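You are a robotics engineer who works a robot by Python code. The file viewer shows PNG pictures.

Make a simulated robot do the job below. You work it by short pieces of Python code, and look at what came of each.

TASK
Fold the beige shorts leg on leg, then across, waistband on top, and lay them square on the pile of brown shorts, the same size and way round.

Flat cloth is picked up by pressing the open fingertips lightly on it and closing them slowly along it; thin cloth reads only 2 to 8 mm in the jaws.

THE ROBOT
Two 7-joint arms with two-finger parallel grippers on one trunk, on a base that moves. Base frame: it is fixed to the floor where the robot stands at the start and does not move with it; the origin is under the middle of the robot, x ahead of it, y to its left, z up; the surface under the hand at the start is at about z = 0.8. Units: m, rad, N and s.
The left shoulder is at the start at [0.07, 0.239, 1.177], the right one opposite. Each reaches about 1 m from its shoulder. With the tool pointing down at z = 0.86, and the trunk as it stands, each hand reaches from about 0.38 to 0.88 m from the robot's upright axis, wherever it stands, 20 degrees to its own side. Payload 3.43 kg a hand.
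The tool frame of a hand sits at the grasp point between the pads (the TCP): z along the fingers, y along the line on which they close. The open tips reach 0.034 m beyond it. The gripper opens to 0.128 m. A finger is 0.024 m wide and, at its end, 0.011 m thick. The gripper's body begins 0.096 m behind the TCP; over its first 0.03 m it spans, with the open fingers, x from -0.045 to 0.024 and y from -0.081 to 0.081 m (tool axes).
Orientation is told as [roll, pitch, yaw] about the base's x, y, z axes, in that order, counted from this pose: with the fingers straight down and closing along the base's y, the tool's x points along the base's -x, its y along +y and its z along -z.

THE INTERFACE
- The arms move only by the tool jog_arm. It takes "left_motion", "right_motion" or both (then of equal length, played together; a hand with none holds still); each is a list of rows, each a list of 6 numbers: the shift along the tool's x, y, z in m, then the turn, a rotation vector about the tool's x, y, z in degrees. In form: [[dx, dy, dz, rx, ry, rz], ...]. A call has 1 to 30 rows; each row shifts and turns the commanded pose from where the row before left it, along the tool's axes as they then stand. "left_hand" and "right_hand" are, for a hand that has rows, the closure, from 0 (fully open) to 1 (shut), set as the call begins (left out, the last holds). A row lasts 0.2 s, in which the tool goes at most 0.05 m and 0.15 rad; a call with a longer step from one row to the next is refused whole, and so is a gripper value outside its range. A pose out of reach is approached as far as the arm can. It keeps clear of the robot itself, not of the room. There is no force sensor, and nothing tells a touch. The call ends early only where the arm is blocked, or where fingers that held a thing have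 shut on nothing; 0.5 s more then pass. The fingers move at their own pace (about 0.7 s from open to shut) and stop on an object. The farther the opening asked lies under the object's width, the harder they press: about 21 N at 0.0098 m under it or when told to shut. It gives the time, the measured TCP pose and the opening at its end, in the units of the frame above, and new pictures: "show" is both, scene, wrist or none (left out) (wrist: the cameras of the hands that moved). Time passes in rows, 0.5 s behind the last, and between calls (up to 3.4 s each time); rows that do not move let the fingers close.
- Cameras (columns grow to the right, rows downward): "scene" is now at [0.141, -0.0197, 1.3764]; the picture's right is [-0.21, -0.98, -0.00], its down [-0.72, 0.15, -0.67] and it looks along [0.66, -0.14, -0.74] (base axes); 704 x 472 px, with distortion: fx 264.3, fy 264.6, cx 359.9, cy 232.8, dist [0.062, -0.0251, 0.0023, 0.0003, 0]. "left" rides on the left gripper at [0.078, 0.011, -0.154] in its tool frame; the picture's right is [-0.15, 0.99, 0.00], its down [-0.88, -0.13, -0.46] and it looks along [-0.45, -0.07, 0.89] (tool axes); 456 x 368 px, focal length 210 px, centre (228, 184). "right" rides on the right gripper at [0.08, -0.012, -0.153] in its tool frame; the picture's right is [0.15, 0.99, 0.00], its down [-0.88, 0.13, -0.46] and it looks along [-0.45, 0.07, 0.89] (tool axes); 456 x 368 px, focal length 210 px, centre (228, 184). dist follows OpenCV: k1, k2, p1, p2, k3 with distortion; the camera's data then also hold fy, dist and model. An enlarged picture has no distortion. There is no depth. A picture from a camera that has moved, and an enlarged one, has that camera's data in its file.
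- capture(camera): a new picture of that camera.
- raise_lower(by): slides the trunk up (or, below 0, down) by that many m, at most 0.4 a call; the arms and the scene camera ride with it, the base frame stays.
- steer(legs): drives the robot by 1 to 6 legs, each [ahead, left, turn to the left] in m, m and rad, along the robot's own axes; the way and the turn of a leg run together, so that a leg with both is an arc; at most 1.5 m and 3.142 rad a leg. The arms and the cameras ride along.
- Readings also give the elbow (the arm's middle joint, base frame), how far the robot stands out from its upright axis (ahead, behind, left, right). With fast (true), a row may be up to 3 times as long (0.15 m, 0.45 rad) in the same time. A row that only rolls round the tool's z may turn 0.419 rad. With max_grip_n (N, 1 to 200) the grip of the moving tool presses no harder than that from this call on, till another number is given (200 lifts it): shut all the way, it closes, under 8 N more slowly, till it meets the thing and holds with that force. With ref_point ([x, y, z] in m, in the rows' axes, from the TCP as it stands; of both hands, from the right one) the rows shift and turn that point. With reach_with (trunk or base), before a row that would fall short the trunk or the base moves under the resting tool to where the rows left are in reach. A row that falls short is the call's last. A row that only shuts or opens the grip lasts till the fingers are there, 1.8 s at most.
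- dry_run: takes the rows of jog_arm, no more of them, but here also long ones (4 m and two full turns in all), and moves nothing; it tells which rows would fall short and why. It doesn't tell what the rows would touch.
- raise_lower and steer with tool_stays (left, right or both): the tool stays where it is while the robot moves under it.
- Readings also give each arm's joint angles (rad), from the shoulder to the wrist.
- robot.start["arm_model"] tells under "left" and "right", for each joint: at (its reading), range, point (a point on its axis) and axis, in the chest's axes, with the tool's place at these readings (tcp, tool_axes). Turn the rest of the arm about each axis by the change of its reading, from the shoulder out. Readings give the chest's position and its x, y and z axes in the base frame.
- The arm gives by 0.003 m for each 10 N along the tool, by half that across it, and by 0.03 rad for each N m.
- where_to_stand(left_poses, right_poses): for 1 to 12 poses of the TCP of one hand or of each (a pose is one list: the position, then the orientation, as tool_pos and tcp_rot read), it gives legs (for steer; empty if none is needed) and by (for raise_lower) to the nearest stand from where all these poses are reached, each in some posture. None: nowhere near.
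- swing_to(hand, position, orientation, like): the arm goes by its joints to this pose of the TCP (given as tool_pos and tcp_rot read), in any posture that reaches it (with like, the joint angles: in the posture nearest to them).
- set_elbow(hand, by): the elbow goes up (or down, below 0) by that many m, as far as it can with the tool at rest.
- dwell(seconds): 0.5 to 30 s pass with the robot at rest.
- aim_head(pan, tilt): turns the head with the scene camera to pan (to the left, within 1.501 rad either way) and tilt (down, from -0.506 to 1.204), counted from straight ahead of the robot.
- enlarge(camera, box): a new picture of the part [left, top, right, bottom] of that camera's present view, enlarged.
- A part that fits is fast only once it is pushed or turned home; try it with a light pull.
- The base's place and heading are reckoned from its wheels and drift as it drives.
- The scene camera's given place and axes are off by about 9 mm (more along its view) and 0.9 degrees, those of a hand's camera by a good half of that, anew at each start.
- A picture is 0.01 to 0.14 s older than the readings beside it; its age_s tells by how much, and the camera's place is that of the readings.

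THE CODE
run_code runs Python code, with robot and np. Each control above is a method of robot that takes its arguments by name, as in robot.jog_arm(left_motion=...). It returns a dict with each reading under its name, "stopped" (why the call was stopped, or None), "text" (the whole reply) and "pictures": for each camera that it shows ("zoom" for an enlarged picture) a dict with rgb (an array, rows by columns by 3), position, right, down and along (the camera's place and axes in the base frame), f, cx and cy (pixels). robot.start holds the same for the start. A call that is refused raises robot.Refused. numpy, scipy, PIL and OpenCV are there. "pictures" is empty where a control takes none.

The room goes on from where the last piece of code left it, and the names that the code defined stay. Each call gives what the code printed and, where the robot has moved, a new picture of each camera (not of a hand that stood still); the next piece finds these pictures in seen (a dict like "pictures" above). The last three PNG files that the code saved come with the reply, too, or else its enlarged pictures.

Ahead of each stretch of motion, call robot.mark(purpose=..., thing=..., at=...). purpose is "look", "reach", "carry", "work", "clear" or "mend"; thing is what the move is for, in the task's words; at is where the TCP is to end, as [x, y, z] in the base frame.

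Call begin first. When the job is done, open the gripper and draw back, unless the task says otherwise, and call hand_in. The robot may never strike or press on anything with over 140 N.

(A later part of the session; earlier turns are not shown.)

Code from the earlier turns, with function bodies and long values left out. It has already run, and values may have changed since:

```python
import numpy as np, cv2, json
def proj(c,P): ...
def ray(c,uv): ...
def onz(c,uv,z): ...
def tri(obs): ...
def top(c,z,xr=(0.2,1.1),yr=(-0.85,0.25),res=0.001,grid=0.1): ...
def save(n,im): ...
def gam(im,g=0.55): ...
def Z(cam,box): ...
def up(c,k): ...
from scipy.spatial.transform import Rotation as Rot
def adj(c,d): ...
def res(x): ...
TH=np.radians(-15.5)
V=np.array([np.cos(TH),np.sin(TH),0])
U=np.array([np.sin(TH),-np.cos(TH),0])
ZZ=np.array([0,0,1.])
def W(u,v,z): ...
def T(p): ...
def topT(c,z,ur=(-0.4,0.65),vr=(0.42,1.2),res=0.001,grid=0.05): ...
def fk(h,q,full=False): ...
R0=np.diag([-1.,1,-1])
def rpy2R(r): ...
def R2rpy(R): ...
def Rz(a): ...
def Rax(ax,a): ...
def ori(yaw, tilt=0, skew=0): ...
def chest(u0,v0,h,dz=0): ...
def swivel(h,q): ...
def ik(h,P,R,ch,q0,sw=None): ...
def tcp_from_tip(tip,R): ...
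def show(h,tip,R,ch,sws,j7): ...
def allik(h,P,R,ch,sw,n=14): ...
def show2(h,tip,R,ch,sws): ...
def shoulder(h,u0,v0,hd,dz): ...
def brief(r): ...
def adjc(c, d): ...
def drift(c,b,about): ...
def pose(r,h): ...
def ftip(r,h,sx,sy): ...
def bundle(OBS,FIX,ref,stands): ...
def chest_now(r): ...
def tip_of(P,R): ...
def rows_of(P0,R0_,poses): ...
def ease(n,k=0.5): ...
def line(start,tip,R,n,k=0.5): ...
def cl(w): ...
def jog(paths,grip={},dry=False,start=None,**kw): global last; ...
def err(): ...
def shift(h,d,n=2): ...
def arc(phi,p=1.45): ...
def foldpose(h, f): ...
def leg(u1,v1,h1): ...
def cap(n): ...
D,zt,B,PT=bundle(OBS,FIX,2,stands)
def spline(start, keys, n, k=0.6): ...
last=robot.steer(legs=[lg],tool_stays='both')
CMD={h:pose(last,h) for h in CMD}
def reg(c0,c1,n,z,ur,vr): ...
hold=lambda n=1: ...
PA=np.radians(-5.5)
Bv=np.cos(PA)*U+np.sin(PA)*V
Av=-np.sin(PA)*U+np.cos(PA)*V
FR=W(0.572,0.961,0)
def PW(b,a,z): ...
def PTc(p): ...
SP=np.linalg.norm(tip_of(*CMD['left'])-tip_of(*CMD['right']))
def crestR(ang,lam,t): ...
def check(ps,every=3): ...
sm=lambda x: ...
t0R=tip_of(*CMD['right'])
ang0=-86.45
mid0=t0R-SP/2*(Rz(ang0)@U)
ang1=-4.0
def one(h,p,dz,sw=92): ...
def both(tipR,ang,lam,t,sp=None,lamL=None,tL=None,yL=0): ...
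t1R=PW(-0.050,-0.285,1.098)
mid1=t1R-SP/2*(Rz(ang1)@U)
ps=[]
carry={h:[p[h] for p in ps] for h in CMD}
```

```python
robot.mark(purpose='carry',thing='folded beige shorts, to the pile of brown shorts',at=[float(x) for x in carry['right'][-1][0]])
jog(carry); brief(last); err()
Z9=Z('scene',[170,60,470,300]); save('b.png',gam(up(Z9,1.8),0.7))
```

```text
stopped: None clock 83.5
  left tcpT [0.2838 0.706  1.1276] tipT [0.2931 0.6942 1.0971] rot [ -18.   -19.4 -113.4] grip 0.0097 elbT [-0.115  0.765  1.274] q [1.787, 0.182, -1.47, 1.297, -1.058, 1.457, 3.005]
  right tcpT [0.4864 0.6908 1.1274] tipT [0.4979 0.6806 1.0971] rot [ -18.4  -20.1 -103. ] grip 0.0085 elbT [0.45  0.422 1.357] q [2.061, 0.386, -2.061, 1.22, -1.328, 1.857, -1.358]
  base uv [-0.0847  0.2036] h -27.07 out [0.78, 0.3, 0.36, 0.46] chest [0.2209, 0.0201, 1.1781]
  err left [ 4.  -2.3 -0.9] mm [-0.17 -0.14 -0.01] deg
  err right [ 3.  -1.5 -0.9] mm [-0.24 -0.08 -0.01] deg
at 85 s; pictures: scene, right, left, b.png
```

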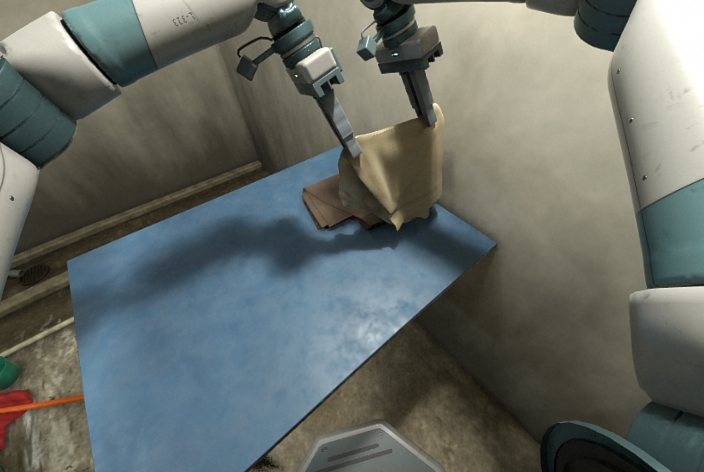

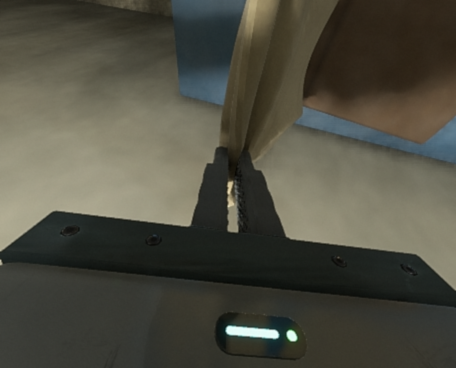

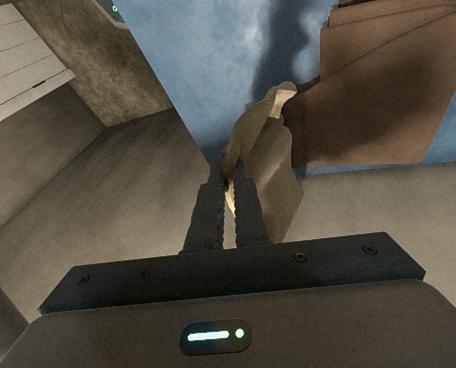

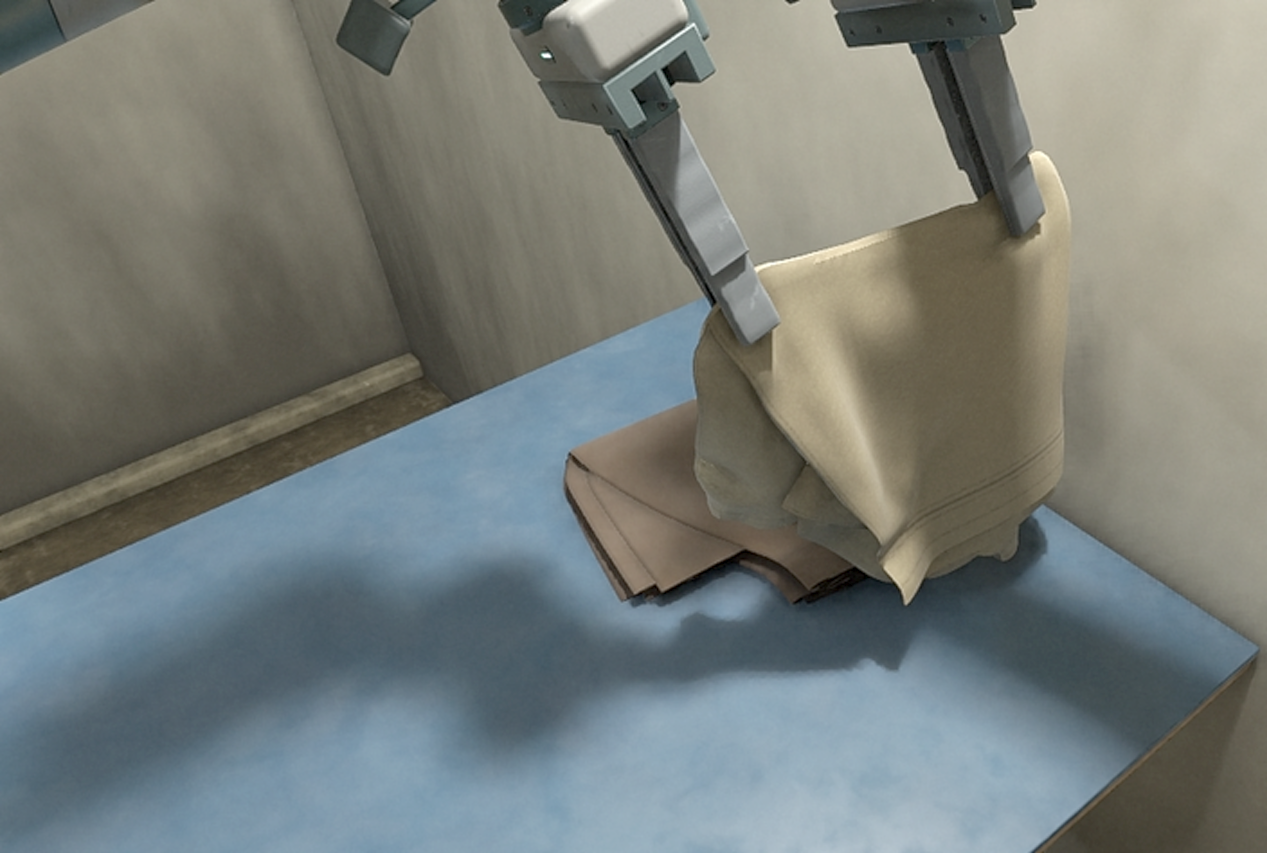

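```python
Z10=Z('scene',[320,90,470,245]); a=Z('left',[190,60,340,250]); b=Z('right',[190,0,350,200])
save('b.png',gam(up(Z10,2.2),0.65))
A=gam(up(a,2.4),0.6); Bb=gam(up(b,2.4),0.6); h=min(A.shape[0],Bb.shape[0]); save('a.png',np.hstack([A[:h],Bb[:h]]))
print(Z10['rgb'].shape,a['rgb'].shape,b['rgb'].shape)
def planeview(c,a0,br=(-0.36,0.06),zr=(0.78,1.18),res=0.0006):
    bs=np.arange(br[0],br[1],res); zs=np.arange(zr[1],zr[0],-res); Zg,Bg=np.meshgrid(zs,bs,indexing='ij')
    P=FR+Bg[...,None]*Bv+a0*Av+Zg[...,None]*ZZ; uv=proj(c,P).astype(np.float32)
    im=cv2.remap(c['rgb'],uv[...,0],uv[...,1],cv2.INTER_CUBIC).copy()
    for z in np.arange(0.8,1.18,0.05): r=int((zr[1]-z)/res); cv2.line(im,(0,r),(im.shape[1],r),(200,200,200),1); cv2.putText(im,'%.2f'%z,(2,r-2),0,0.4,(255,255,0),1)
    for x in np.arange(-0.35,0.06,0.05): r=int((x-br[0])/res); cv2.line(im,(r,0),(r,im.shape[0]),(200,200,200),1); cv2.putText(im,'%.2f'%x,(r+2,12),0,0.4,(255,255,0),1)
    return im
save('c.png',gam(planeview(adjc(Z9,D['s']),-0.30),0.7))
La=a;Ra=b
```

```text
(474, 704, 3) (368, 456, 3) (368, 456, 3)
at 86 s; pictures: b.png, c.png
```

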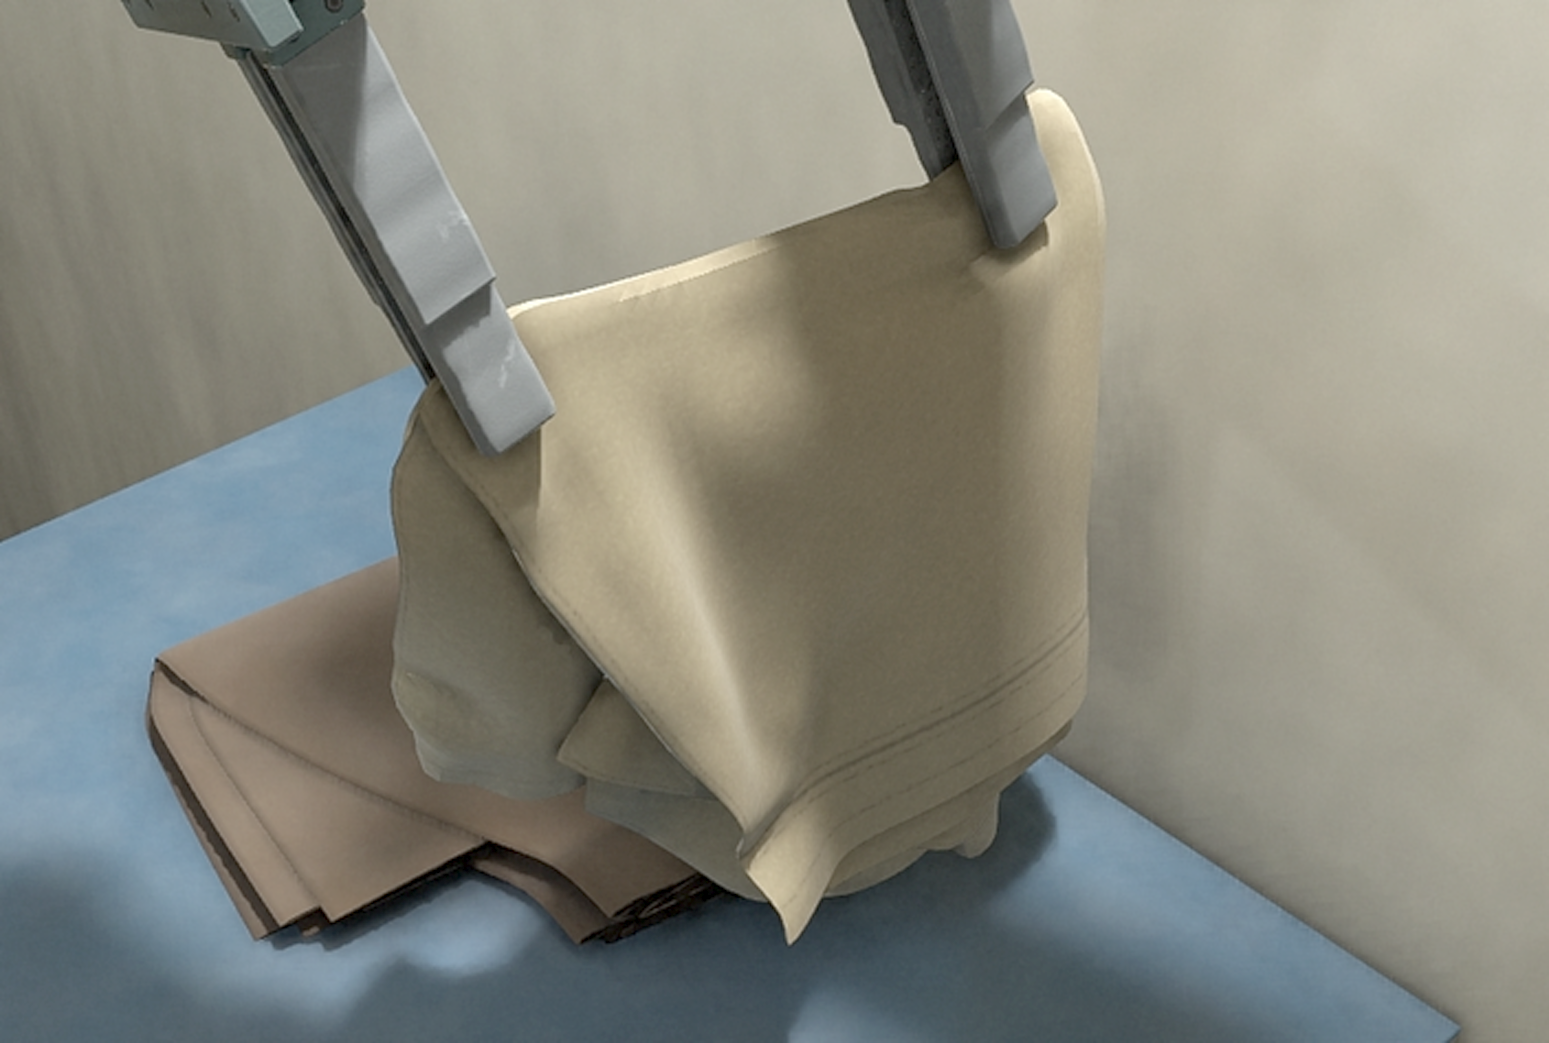

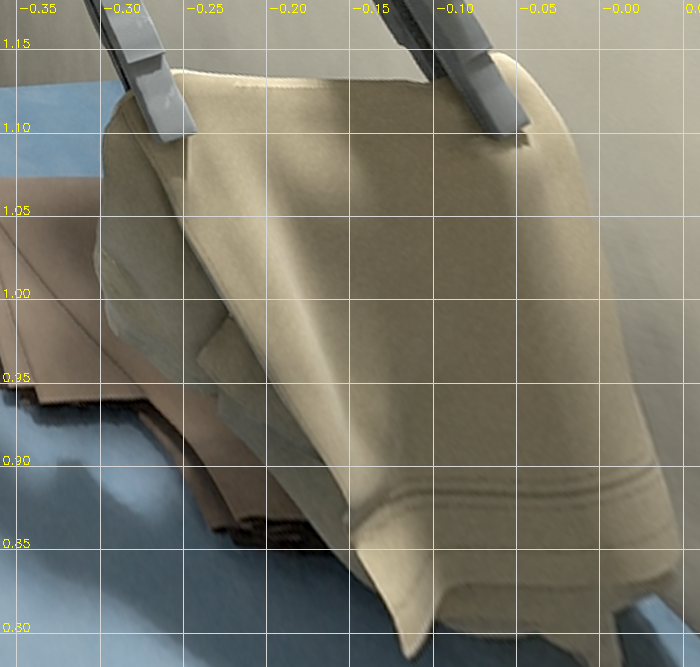

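```python
a=Z('left',[200,70,320,250]); 
save('l1.png',gam(up(a,2.6),0.55)[:, 200:1000]); save('r1.png',gam(up(Ra,2.4),0.55))
Z11=Z('scene',[340,165,445,236]); save('s1.png',gam(up(Z11,1.7),0.55))
```

```text
at 86 s; pictures: l1.png, r1.png, s1.png
```

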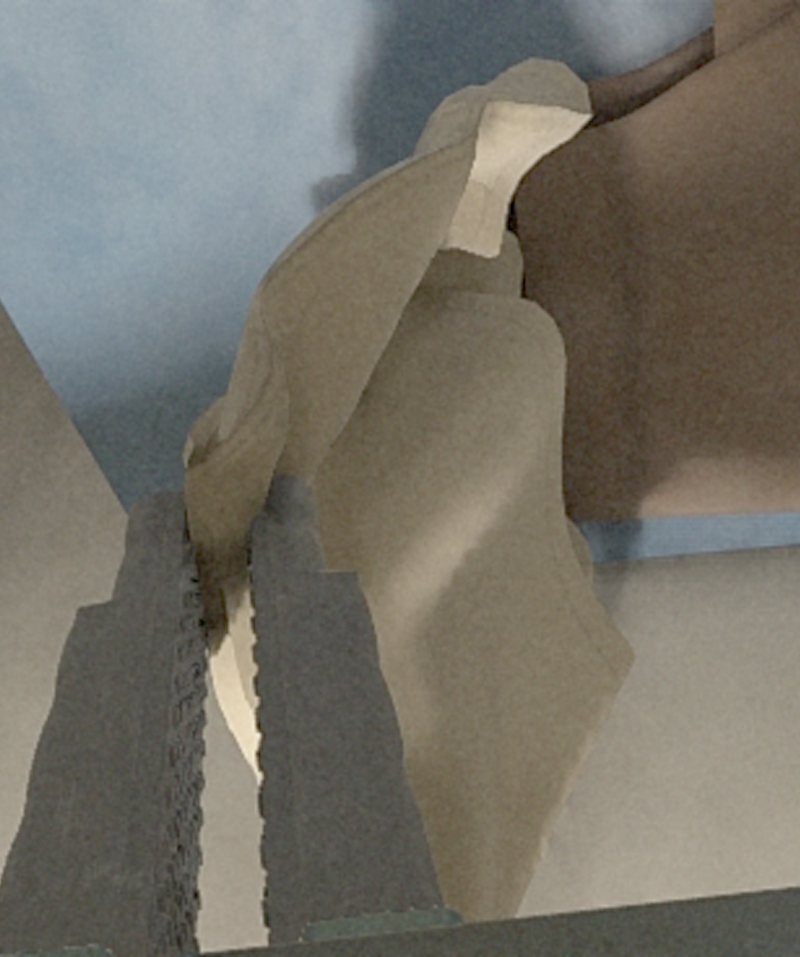

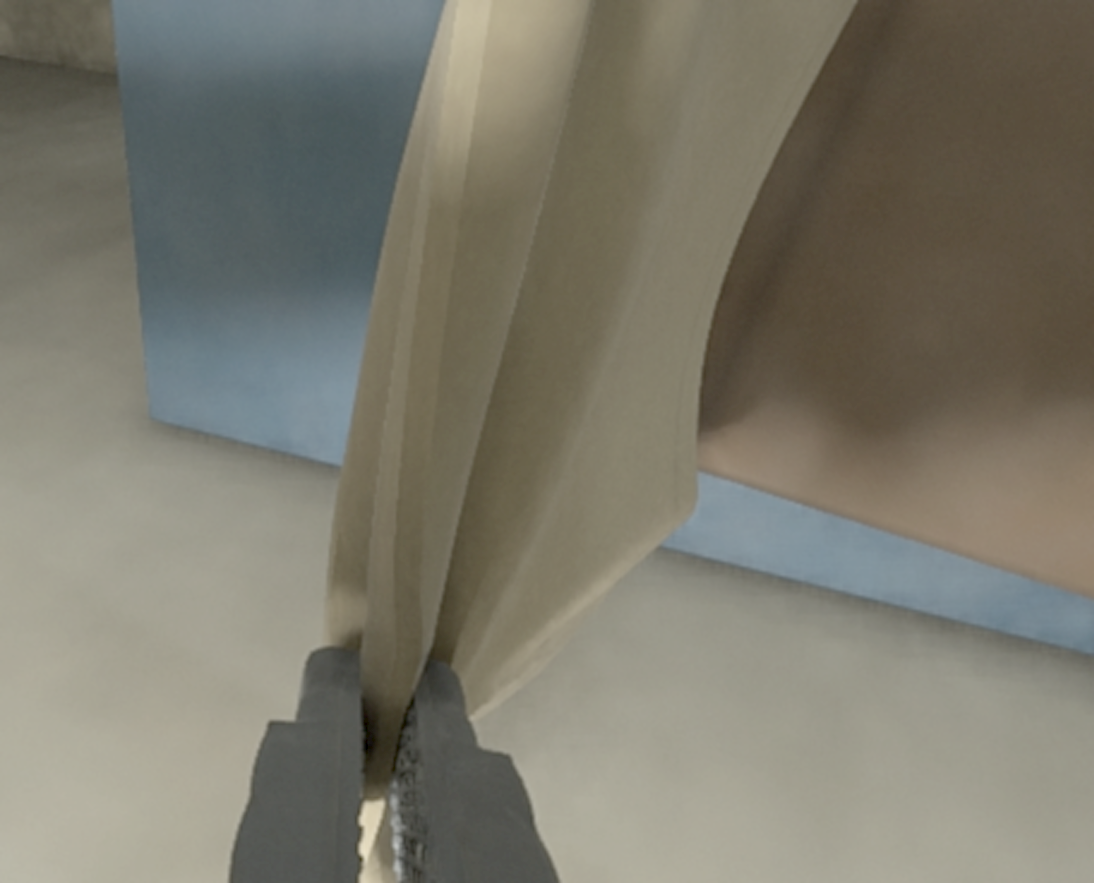

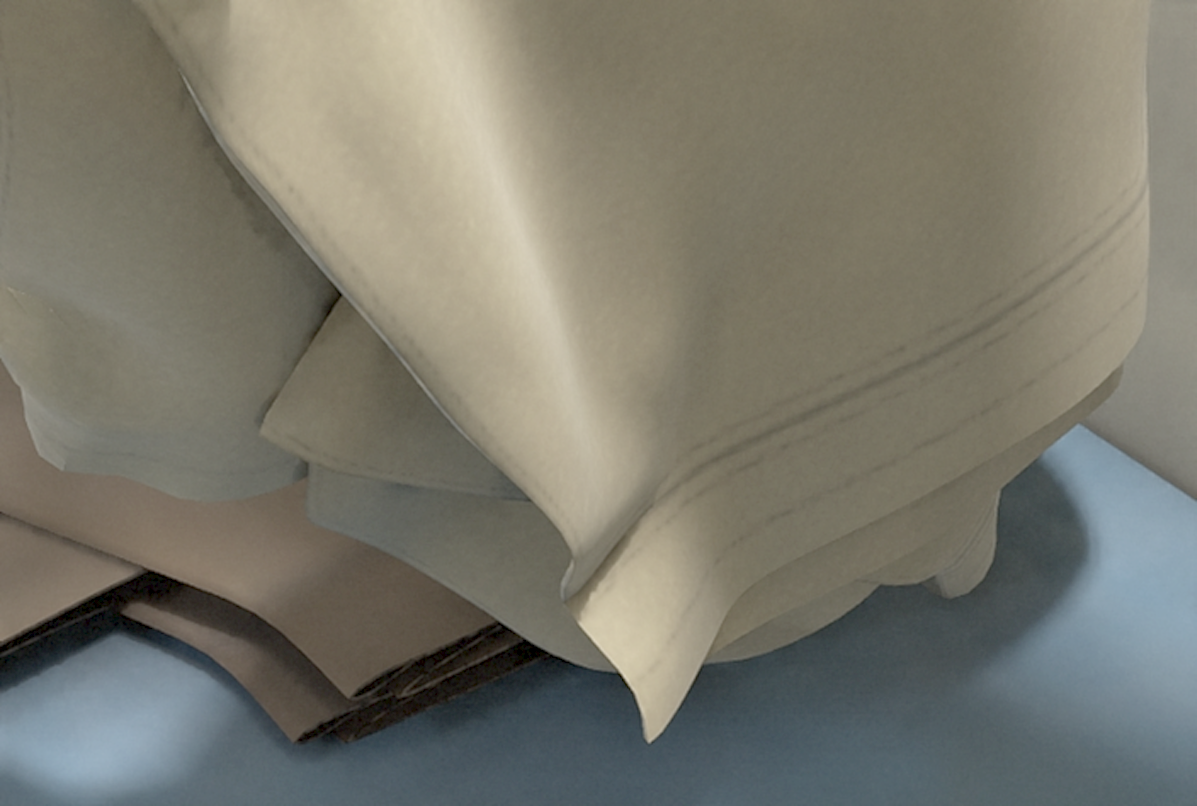

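```python
def incl(tipR,ang,th,lamR,lamL,t,tL=None,yL=0,sp=None,dL=0):
    # crest inclined by th (left end down); lam: lean of each tool in the plane of the packet
    bdir=Rz(ang)@U; tl=tipR-(sp or SP)*(np.cos(np.radians(th))*bdir+np.sin(np.radians(th))*ZZ)
    R=crestR(ang,lamR,t); RLh=crestR(ang,lamL,t if tL is None else tL)@Rz(yL); tl=tl+dL*RLh[:,2]
    return {'right':(tcp_from_tip(tipR,R),R),'left':(tcp_from_tip(tl,RLh),RLh)}
def one(h,p,dz=0,sw=92):
    cp,cR=chest_now(last); q0=np.array(last[h+'_joint angles'])
    q,e,el,s=ik(h,*p[h],(cp+dz*ZZ,cR),q0,sw); pts=fk(h,q,True)[2]
    return '%s e%.3f d%.2f sw%.0f elb %s j5 %.2f j6 %.2f j7 %.2f'%(h[0],e,np.linalg.norm(pts[5]-pts[1]),s,np.round(el,2),q[4],q[5],q[6])
for tip in (W(0.2,0.82,1.15),W(0.22,0.76,1.15)):
  for ang in (-10,-25,-40):
    for th,lr,ll in ((30,30,40),(45,35,60)):
        p=incl(tip,ang,th,lr,ll,0); print(np.round(T(tip),2),ang,th,one('right',p),'|',one('left',p))
```

```text
[0.2  0.82 1.15] -10 30 r e0.000 d0.72 sw69 elb [0.23 0.55 1.34] j5 -1.52 j6 2.01 j7 -0.91 | l e0.000 d0.52 sw92 elb [-0.46  0.76  1.22] j5 -1.13 j6 1.05 j7 2.61
[0.2  0.82 1.15] -10 45 r e0.000 d0.72 sw63 elb [0.21 0.55 1.34] j5 -1.51 j6 2.01 j7 -0.92 | l e0.000 d0.52 sw92 elb [-0.48  0.74  1.14] j5 -0.94 j6 0.71 j7 2.29
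[0.2  0.82 1.15] -25 30 r e0.001 d0.75 sw53 elb [0.18 0.56 1.34] j5 -1.27 j6 2.01 j7 -0.85 | l e0.000 d0.62 sw92 elb [-0.4   0.78  1.22] j5 -0.93 j6 1.27 j7 2.15
[0.2  0.82 1.15] -25 45 r e0.002 d0.76 sw42 elb [0.15 0.56 1.33] j5 -1.18 j6 2.01 j7 -0.91 | l e0.000 d0.62 sw92 elb [-0.41  0.78  1.15] j5 -0.67 j6 1.06 j7 1.87
[0.2  0.82 1.15] -40 30 r e0.012 d0.76 sw33 elb [0.16 0.56 1.33] j5 -0.91 j6 2.01 j7 -0.75 | l e0.000 d0.70 sw92 elb [-0.3   0.8   1.22] j5 -0.85 j6 1.56 j7 1.76
[0.2  0.82 1.15] -40 45 r e0.021 d0.76 sw32 elb [0.16 0.56 1.34] j5 -0.93 j6 2.01 j7 -0.72 | l e0.000 d0.71 sw92 elb [-0.3   0.8   1.15] j5 -0.58 j6 1.48 j7 1.59
[0.22 0.76 1.15] -10 30 r e0.000 d0.66 sw69 elb [0.3  0.52 1.36] j5 -1.43 j6 2.01 j7 -0.70 | l e0.000 d0.47 sw92 elb [-0.46  0.76  1.22] j5 -1.23 j6 0.99 j7 2.82
[0.22 0.76 1.15] -10 45 r e0.000 d0.66 sw64 elb [0.28 0.52 1.37] j5 -1.42 j6 2.01 j7 -0.71 | l e0.000 d0.47 sw92 elb [-0.48  0.74  1.14] j5 -1.15 j6 0.61 j7 2.55
[0.22 0.76 1.15] -25 30 r e0.000 d0.69 sw61 elb [0.27 0.53 1.37] j5 -1.27 j6 2.01 j7 -0.57 | l e0.000 d0.56 sw92 elb [-0.41  0.78  1.22] j5 -0.99 j6 1.17 j7 2.32
[0.22 0.76 1.15] -25 45 r e0.000 d0.70 sw54 elb [0.25 0.53 1.38] j5 -1.23 j6 2.01 j7 -0.61 | l e0.000 d0.56 sw92 elb [-0.43  0.77  1.15] j5 -0.75 j6 0.91 j7 2.01
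[0.22 0.76 1.15] -40 30 r e0.001 d0.72 sw51 elb [0.24 0.53 1.37] j5 -1.08 j6 2.01 j7 -0.47 | l e0.000 d0.65 sw92 elb [-0.33  0.8   1.22] j5 -0.87 j6 1.42 j7 1.93
[0.22 0.76 1.15] -40 45 r e0.001 d0.73 sw39 elb [0.21 0.54 1.38] j5 -0.97 j6 2.01 j7 -0.55 | l e0.000 d0.66 sw92 elb [-0.34  0.8   1.15] j5 -0.60 j6 1.29 j7 1.71
at 86 s; pictures: none, as the robot has not moved
```

```python
tA=tip_of(*CMD['right']); tB=W(0.22,0.785,1.155)
ps=[]
for i in range(1,21):
    zf=sm(i/8); f=sm((i-2)/18); g=sm((i-8)/12); k=sm(i/14)
    tip=tA+(tB-tA)*f; tip[2]=tA[2]+(tB[2]-tA[2])*zf
    ps.append(incl(tip,-4-8*f,33*g,21+7*g,17+22*g,-17+21*k,tL=-20+22*k,yL=10*(1-f)))
check(ps,4)
pp={h:[p[h] for p in ps] for h in CMD}
print({h:np.abs(np.array(rows_of(*CMD[h],pp[h]))).max(0) for h in CMD})
if jog(pp,dry=True):
    robot.mark(purpose='mend',thing='beige shorts, take the slipped inner leg again',at=[float(x) for x in pp['left'][-1][0]])
    jog(pp); brief(last); err()
    Z9=Z('scene',[130,50,430,290]); save('s1.png',gam(up(Z9,1.8),0.65))
```

```text
0 [0.495 0.682 1.1  ]  r e0.000 d0.669 sw77 elb[0.468 0.43  1.313] j6 2.01 j7 -1.34 | l e0.000 d0.654 sw91 elb[-0.113  0.767  1.27 ] j6 1.48 j7 3.00 |
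4 [0.475 0.69  1.137]  r e0.000 d0.659 sw80 elb[0.467 0.422 1.331] j6 2.01 j7 -1.26 | l e0.000 d0.642 sw85 elb[-0.136  0.761  1.317] j6 1.46 j7 3.00 |
8 [0.403 0.717 1.155]  r e0.000 d0.639 sw84 elb[0.449 0.44  1.332] j6 2.01 j7 -1.01 | l e0.000 d0.596 sw82 elb[-0.213  0.767  1.347] j6 1.42 j7 3.00 |
12 [0.312 0.75  1.155]  r e0.000 d0.636 sw83 elb[0.397 0.483 1.334] j6 2.01 j7 -0.78 | l e0.000 d0.525 sw92 elb[-0.331  0.787  1.28 ] j6 1.33 j7 2.99 |
16 [0.24  0.777 1.155]  r e0.000 d0.665 sw76 elb[0.322 0.52  1.347] j6 2.01 j7 -0.71 | l e0.000 d0.502 sw92 elb[-0.422  0.77   1.233] j6 1.09 j7 2.78 |
19 [0.22  0.785 1.155]  r e0.000 d0.676 sw74 elb[0.297 0.529 1.35 ] j6 2.01 j7 -0.70 | l e0.000 d0.501 sw92 elb[-0.442  0.764  1.216] j6 1.02 j7 2.70 |
{'left': array([0.027 , 0.0048, 0.014 , 2.0595, 2.753 , 0.5304]), 'right': array([0.0225, 0.0048, 0.0144, 1.9089, 0.9081, 1.3429])}
dry: every row is in reach
stopped: None clock 90.1
  left tcpT [0.0312 0.8243 1.0691] tipT [0.0524 0.8208 1.0427] rot [   2.5  -39.  -119. ] grip 0.0099 elbT [-0.442  0.763  1.214] q [1.7, 0.972, -1.531, 1.92, -1.23, 1.035, 2.726]
  right tcpT [0.2052 0.7858 1.1842] tipT [0.2212 0.7844 1.1543] rot [   4.1  -28.1 -119.3] grip 0.0084 elbT [0.272 0.502 1.409] q [2.171, -0.072, -1.946, 1.185, -1.236, 1.789, -0.738]
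  base uv [-0.0847  0.2035] h -27.07 out [0.7, 0.3, 0.65, 0.3] chest [0.2223, 0.023, 1.178]
  err left [ 1.7 -0.2  0.1] mm [-0.05 -0.04  0.08] deg
  err right [ 1.2 -0.6 -0.7] mm [-0.38 -0.06  0.15] deg
at 91 s; pictures: scene, right, left, s1.png
```

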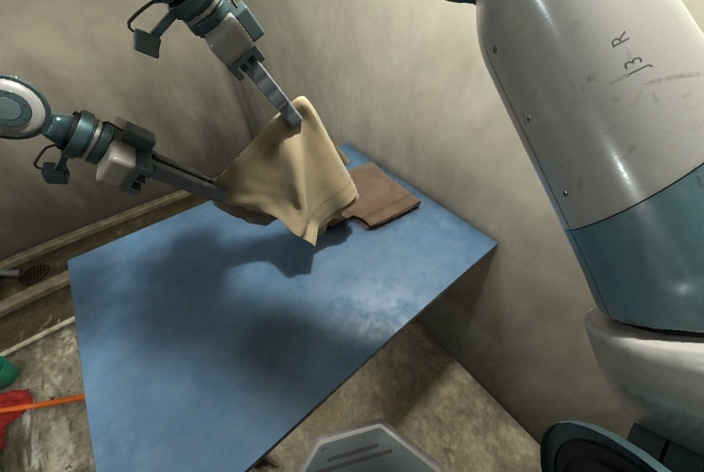

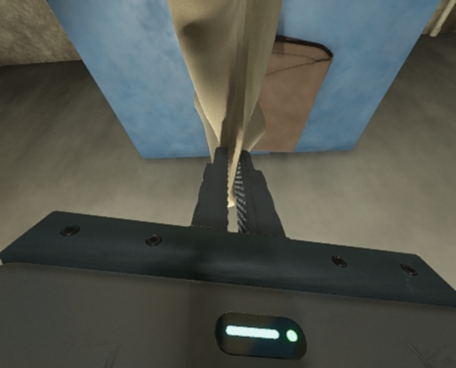

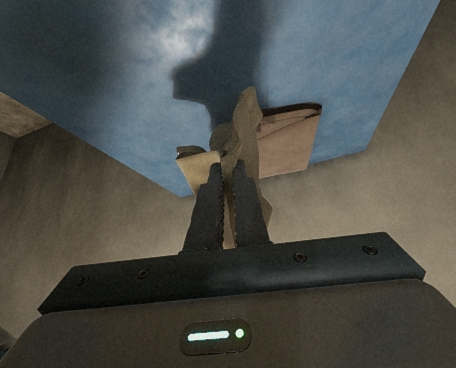

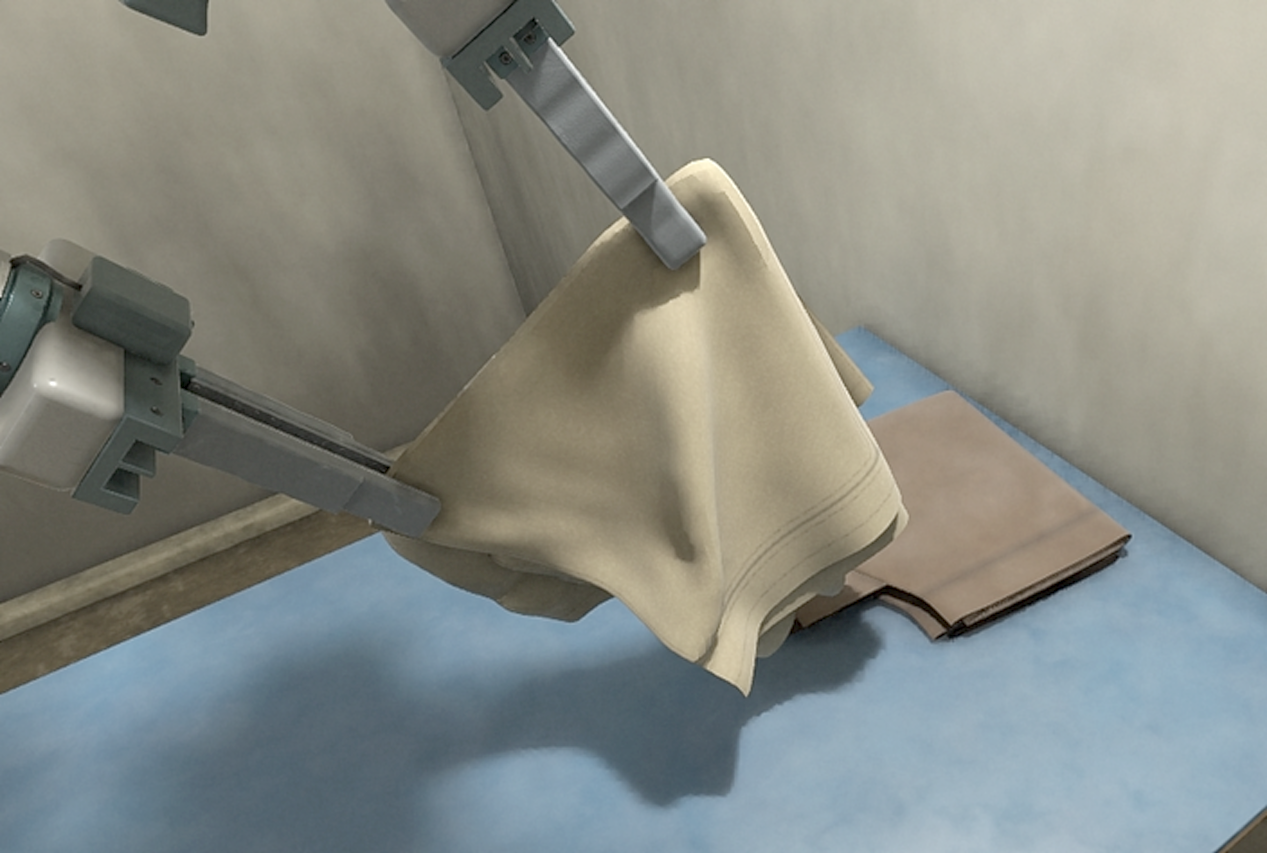

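```python
La=Z('left',[165,70,285,200]); save('l1.png',gam(up(La,2.6),0.5))
Z11=Z('scene',[195,165,365,260]); save('s1.png',gam(up(Z11,2),0.5))
Ra=Z('right',[150,0,310,170]); save('r1.png',gam(up(Ra,2),0.55))
```

```text
at 91 s; pictures: l1.png, s1.png, r1.png
```

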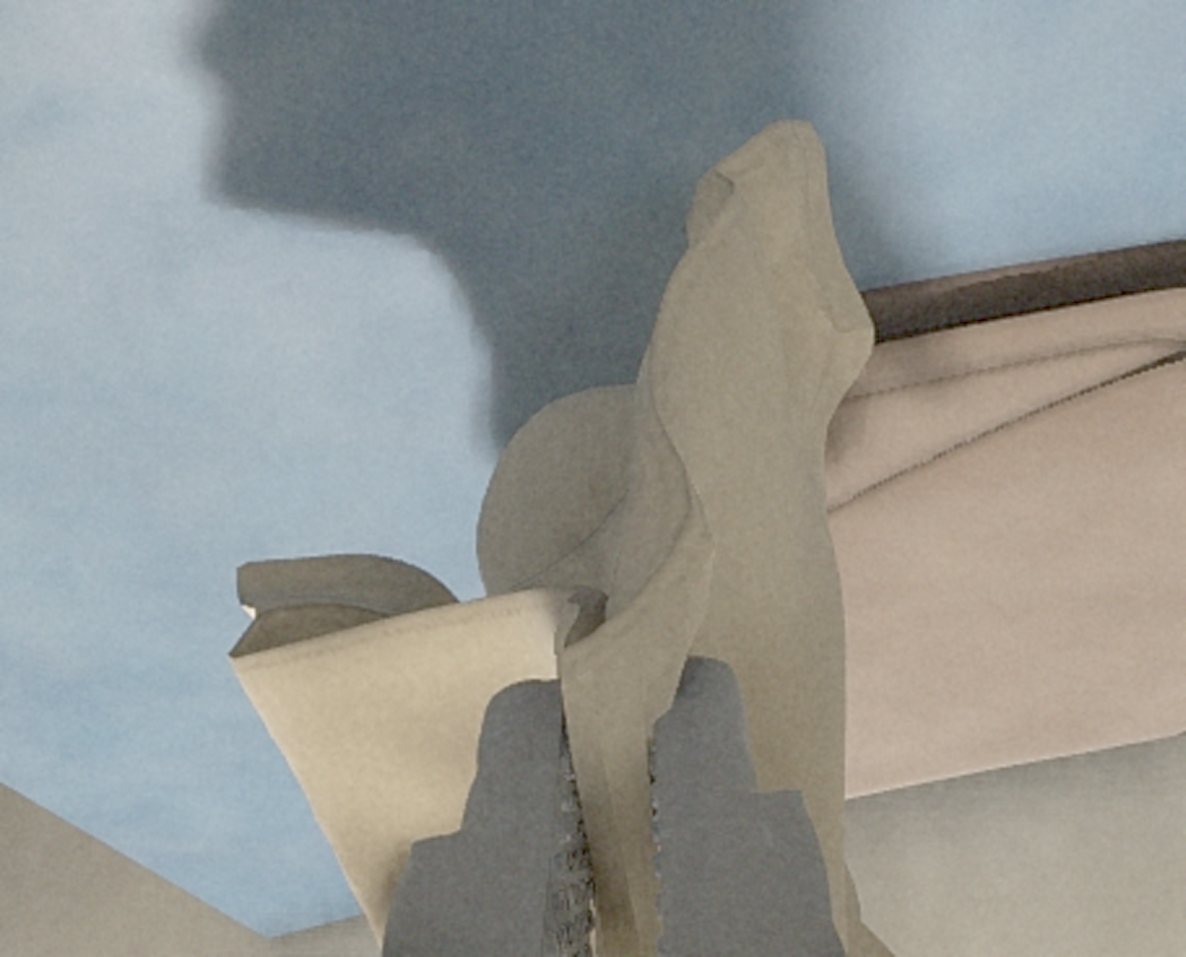

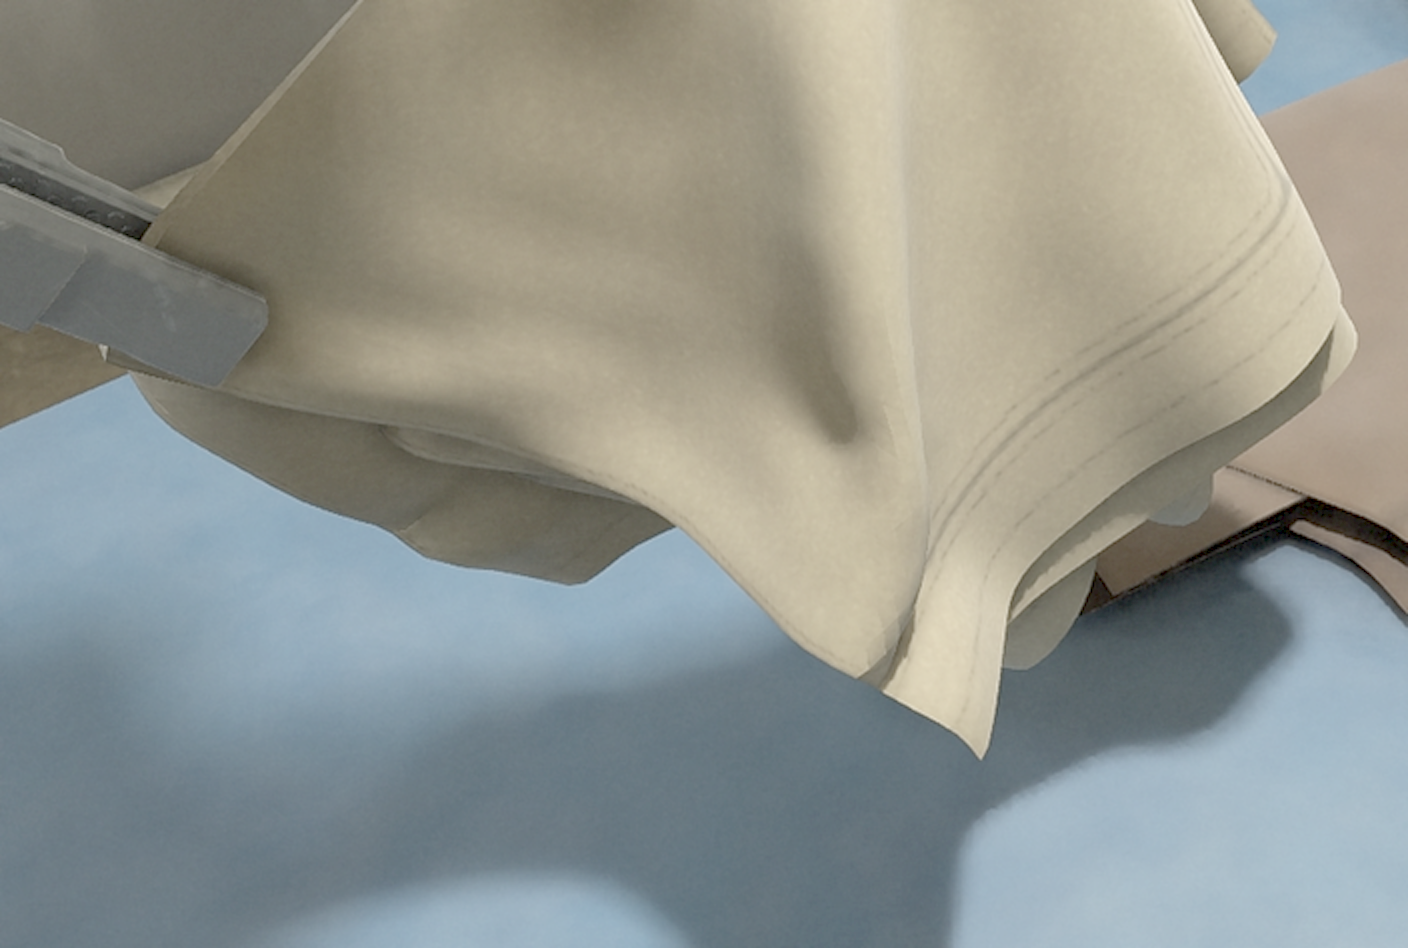

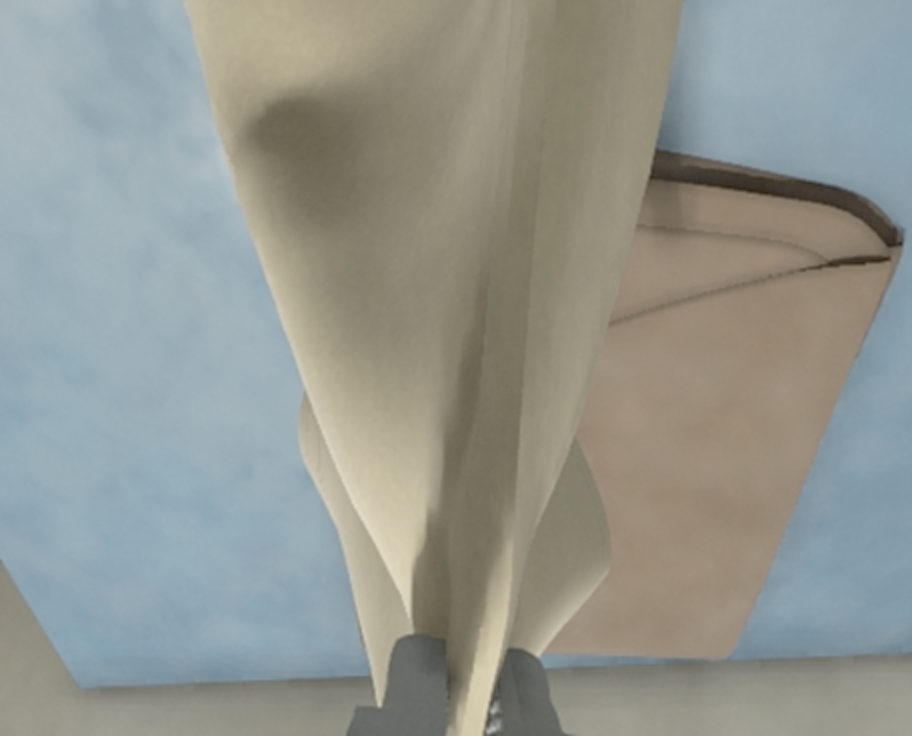

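```python
cs=adjc(Z11,D['s']); cl_=adjc(La,D['l'])
for n,a,b in [('Ahem',(580,583),(790,122)),('Awaist',(983,758),(238,565)),('Bend',(385,432),(690,490)),('Bend2',(385,432),(655,410))]:
    p,e=tri([(cs,np.array(a)/2),(cl_,np.array(b)/2.6)]); print(n,T(p),e)
for z in (1.155,1.175):
  for lr in (36,45):
    for t in (4,10):
        p=incl(W(0.23,0.785,z),-12,52,lr,64,t,tL=2); print(z,lr,t,one('right',p,sw=50),'|',one('left',p))
```

```text
Ahem [0.1106 0.8605 0.8755] [np.float64(0.0009), np.float64(0.0009)]
Awaist [0.1616 0.6985 0.9004] [np.float64(0.0003), np.float64(0.0003)]
Bend [0.0728 0.832  0.9854] [np.float64(0.0015), np.float64(0.0015)]
Bend2 [0.0693 0.8329 0.9782] [np.float64(0.005), np.float64(0.005)]
1.155 36 4 r e0.000 d0.68 sw50 elb [0.25 0.52 1.4 ] j5 -1.31 j6 1.85 j7 -0.75 | l e0.000 d0.50 sw92 elb [-0.46  0.76  1.12] j5 -1.01 j6 0.57 j7 2.31
1.155 36 10 r e0.000 d0.66 sw50 elb [0.26 0.51 1.41] j5 -1.35 j6 1.79 j7 -0.63 | l e0.000 d0.50 sw92 elb [-0.46  0.76  1.12] j5 -1.01 j6 0.57 j7 2.31
1.155 45 4 r e0.000 d0.68 sw50 elb [0.23 0.53 1.38] j5 -1.42 j6 1.96 j7 -0.74 | l e0.000 d0.50 sw92 elb [-0.46  0.76  1.12] j5 -1.01 j6 0.57 j7 2.31
1.155 45 10 r e0.000 d0.67 sw50 elb [0.24 0.52 1.39] j5 -1.45 j6 1.91 j7 -0.62 | l e0.000 d0.50 sw92 elb [-0.46  0.76  1.12] j5 -1.01 j6 0.57 j7 2.31
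1.175 36 4 r e0.000 d0.69 sw50 elb [0.24 0.51 1.41] j5 -1.31 j6 1.88 j7 -0.78 | l e0.000 d0.50 sw92 elb [-0.46  0.76  1.14] j5 -1.00 j6 0.58 j7 2.33
1.175 36 10 r e0.000 d0.66 sw50 elb [0.26 0.5  1.42] j5 -1.35 j6 1.82 j7 -0.66 | l e0.000 d0.50 sw92 elb [-0.46  0.76  1.14] j5 -1.00 j6 0.58 j7 2.33
1.175 45 4 r e0.000 d0.69 sw50 elb [0.22 0.53 1.39] j5 -1.42 j6 1.98 j7 -0.77 | l e0.000 d0.50 sw92 elb [-0.46  0.76  1.14] j5 -1.00 j6 0.58 j7 2.33
1.175 45 10 r e0.000 d0.67 sw50 elb [0.23 0.52 1.4 ] j5 -1.45 j6 1.94 j7 -0.65 | l e0.000 d0.50 sw92 elb [-0.46  0.76  1.14] j5 -1.00 j6 0.58 j7 2.33
at 91 s; pictures: none, as the robot has not moved
```

```python
ps=[]
for i in range(1,9):
    g=sm(i/8); ps.append(incl(W(0.22+0.01*g,0.785,1.155+0.008*g),-12,33+19*g,28+15*g,39+21*g,4,tL=2))
pp={h:[p[h] for p in ps] for h in CMD}
if jog(pp,dry=True):
    robot.mark(purpose='mend',thing='beige shorts, take the slipped inner leg again',at=[float(x) for x in pp['left'][-1][0]])
    jog(pp); brief(last); err()
    La=Z('left',[165,70,285,200]); save('l1.png',gam(up(La,2.4),0.5))
    Z11=Z('scene',[190,90,410,270]); save('s1.png',gam(up(Z11,2),0.55))
```

```text
dry: every row is in reach
stopped: None clock 93.5
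  left tcpT [0.0788 0.8164 1.0177] tipT [0.1078 0.8109 1.0008] rot [   4.1  -60.1 -121. ] grip 0.0099 elbT [-0.448  0.759  1.137] q [1.396, 0.988, -1.442, 1.92, -1.129, 0.637, 2.463]
  right tcpT [0.2083 0.7876 1.1867] tipT [0.2313 0.7844 1.1619] rot [   5.3  -42.9 -121.3] grip 0.0085 elbT [0.224 0.518 1.403] q [2.178, -0.192, -2.049, 1.129, -1.318, 1.895, -0.752]
  base uv [-0.0847  0.2036] h -27.07 out [0.7, 0.3, 0.66, 0.31] chest [0.2223, 0.023, 1.178]
  err left [ 2.1 -0.5  0.5] mm [ 0.02 -0.18  0.06] deg
  err right [ 1.3 -0.6 -1.1] mm [-0.11 -0.02 -0.16] deg
at 94 s; pictures: scene, right, left, l1.png, s1.png
```

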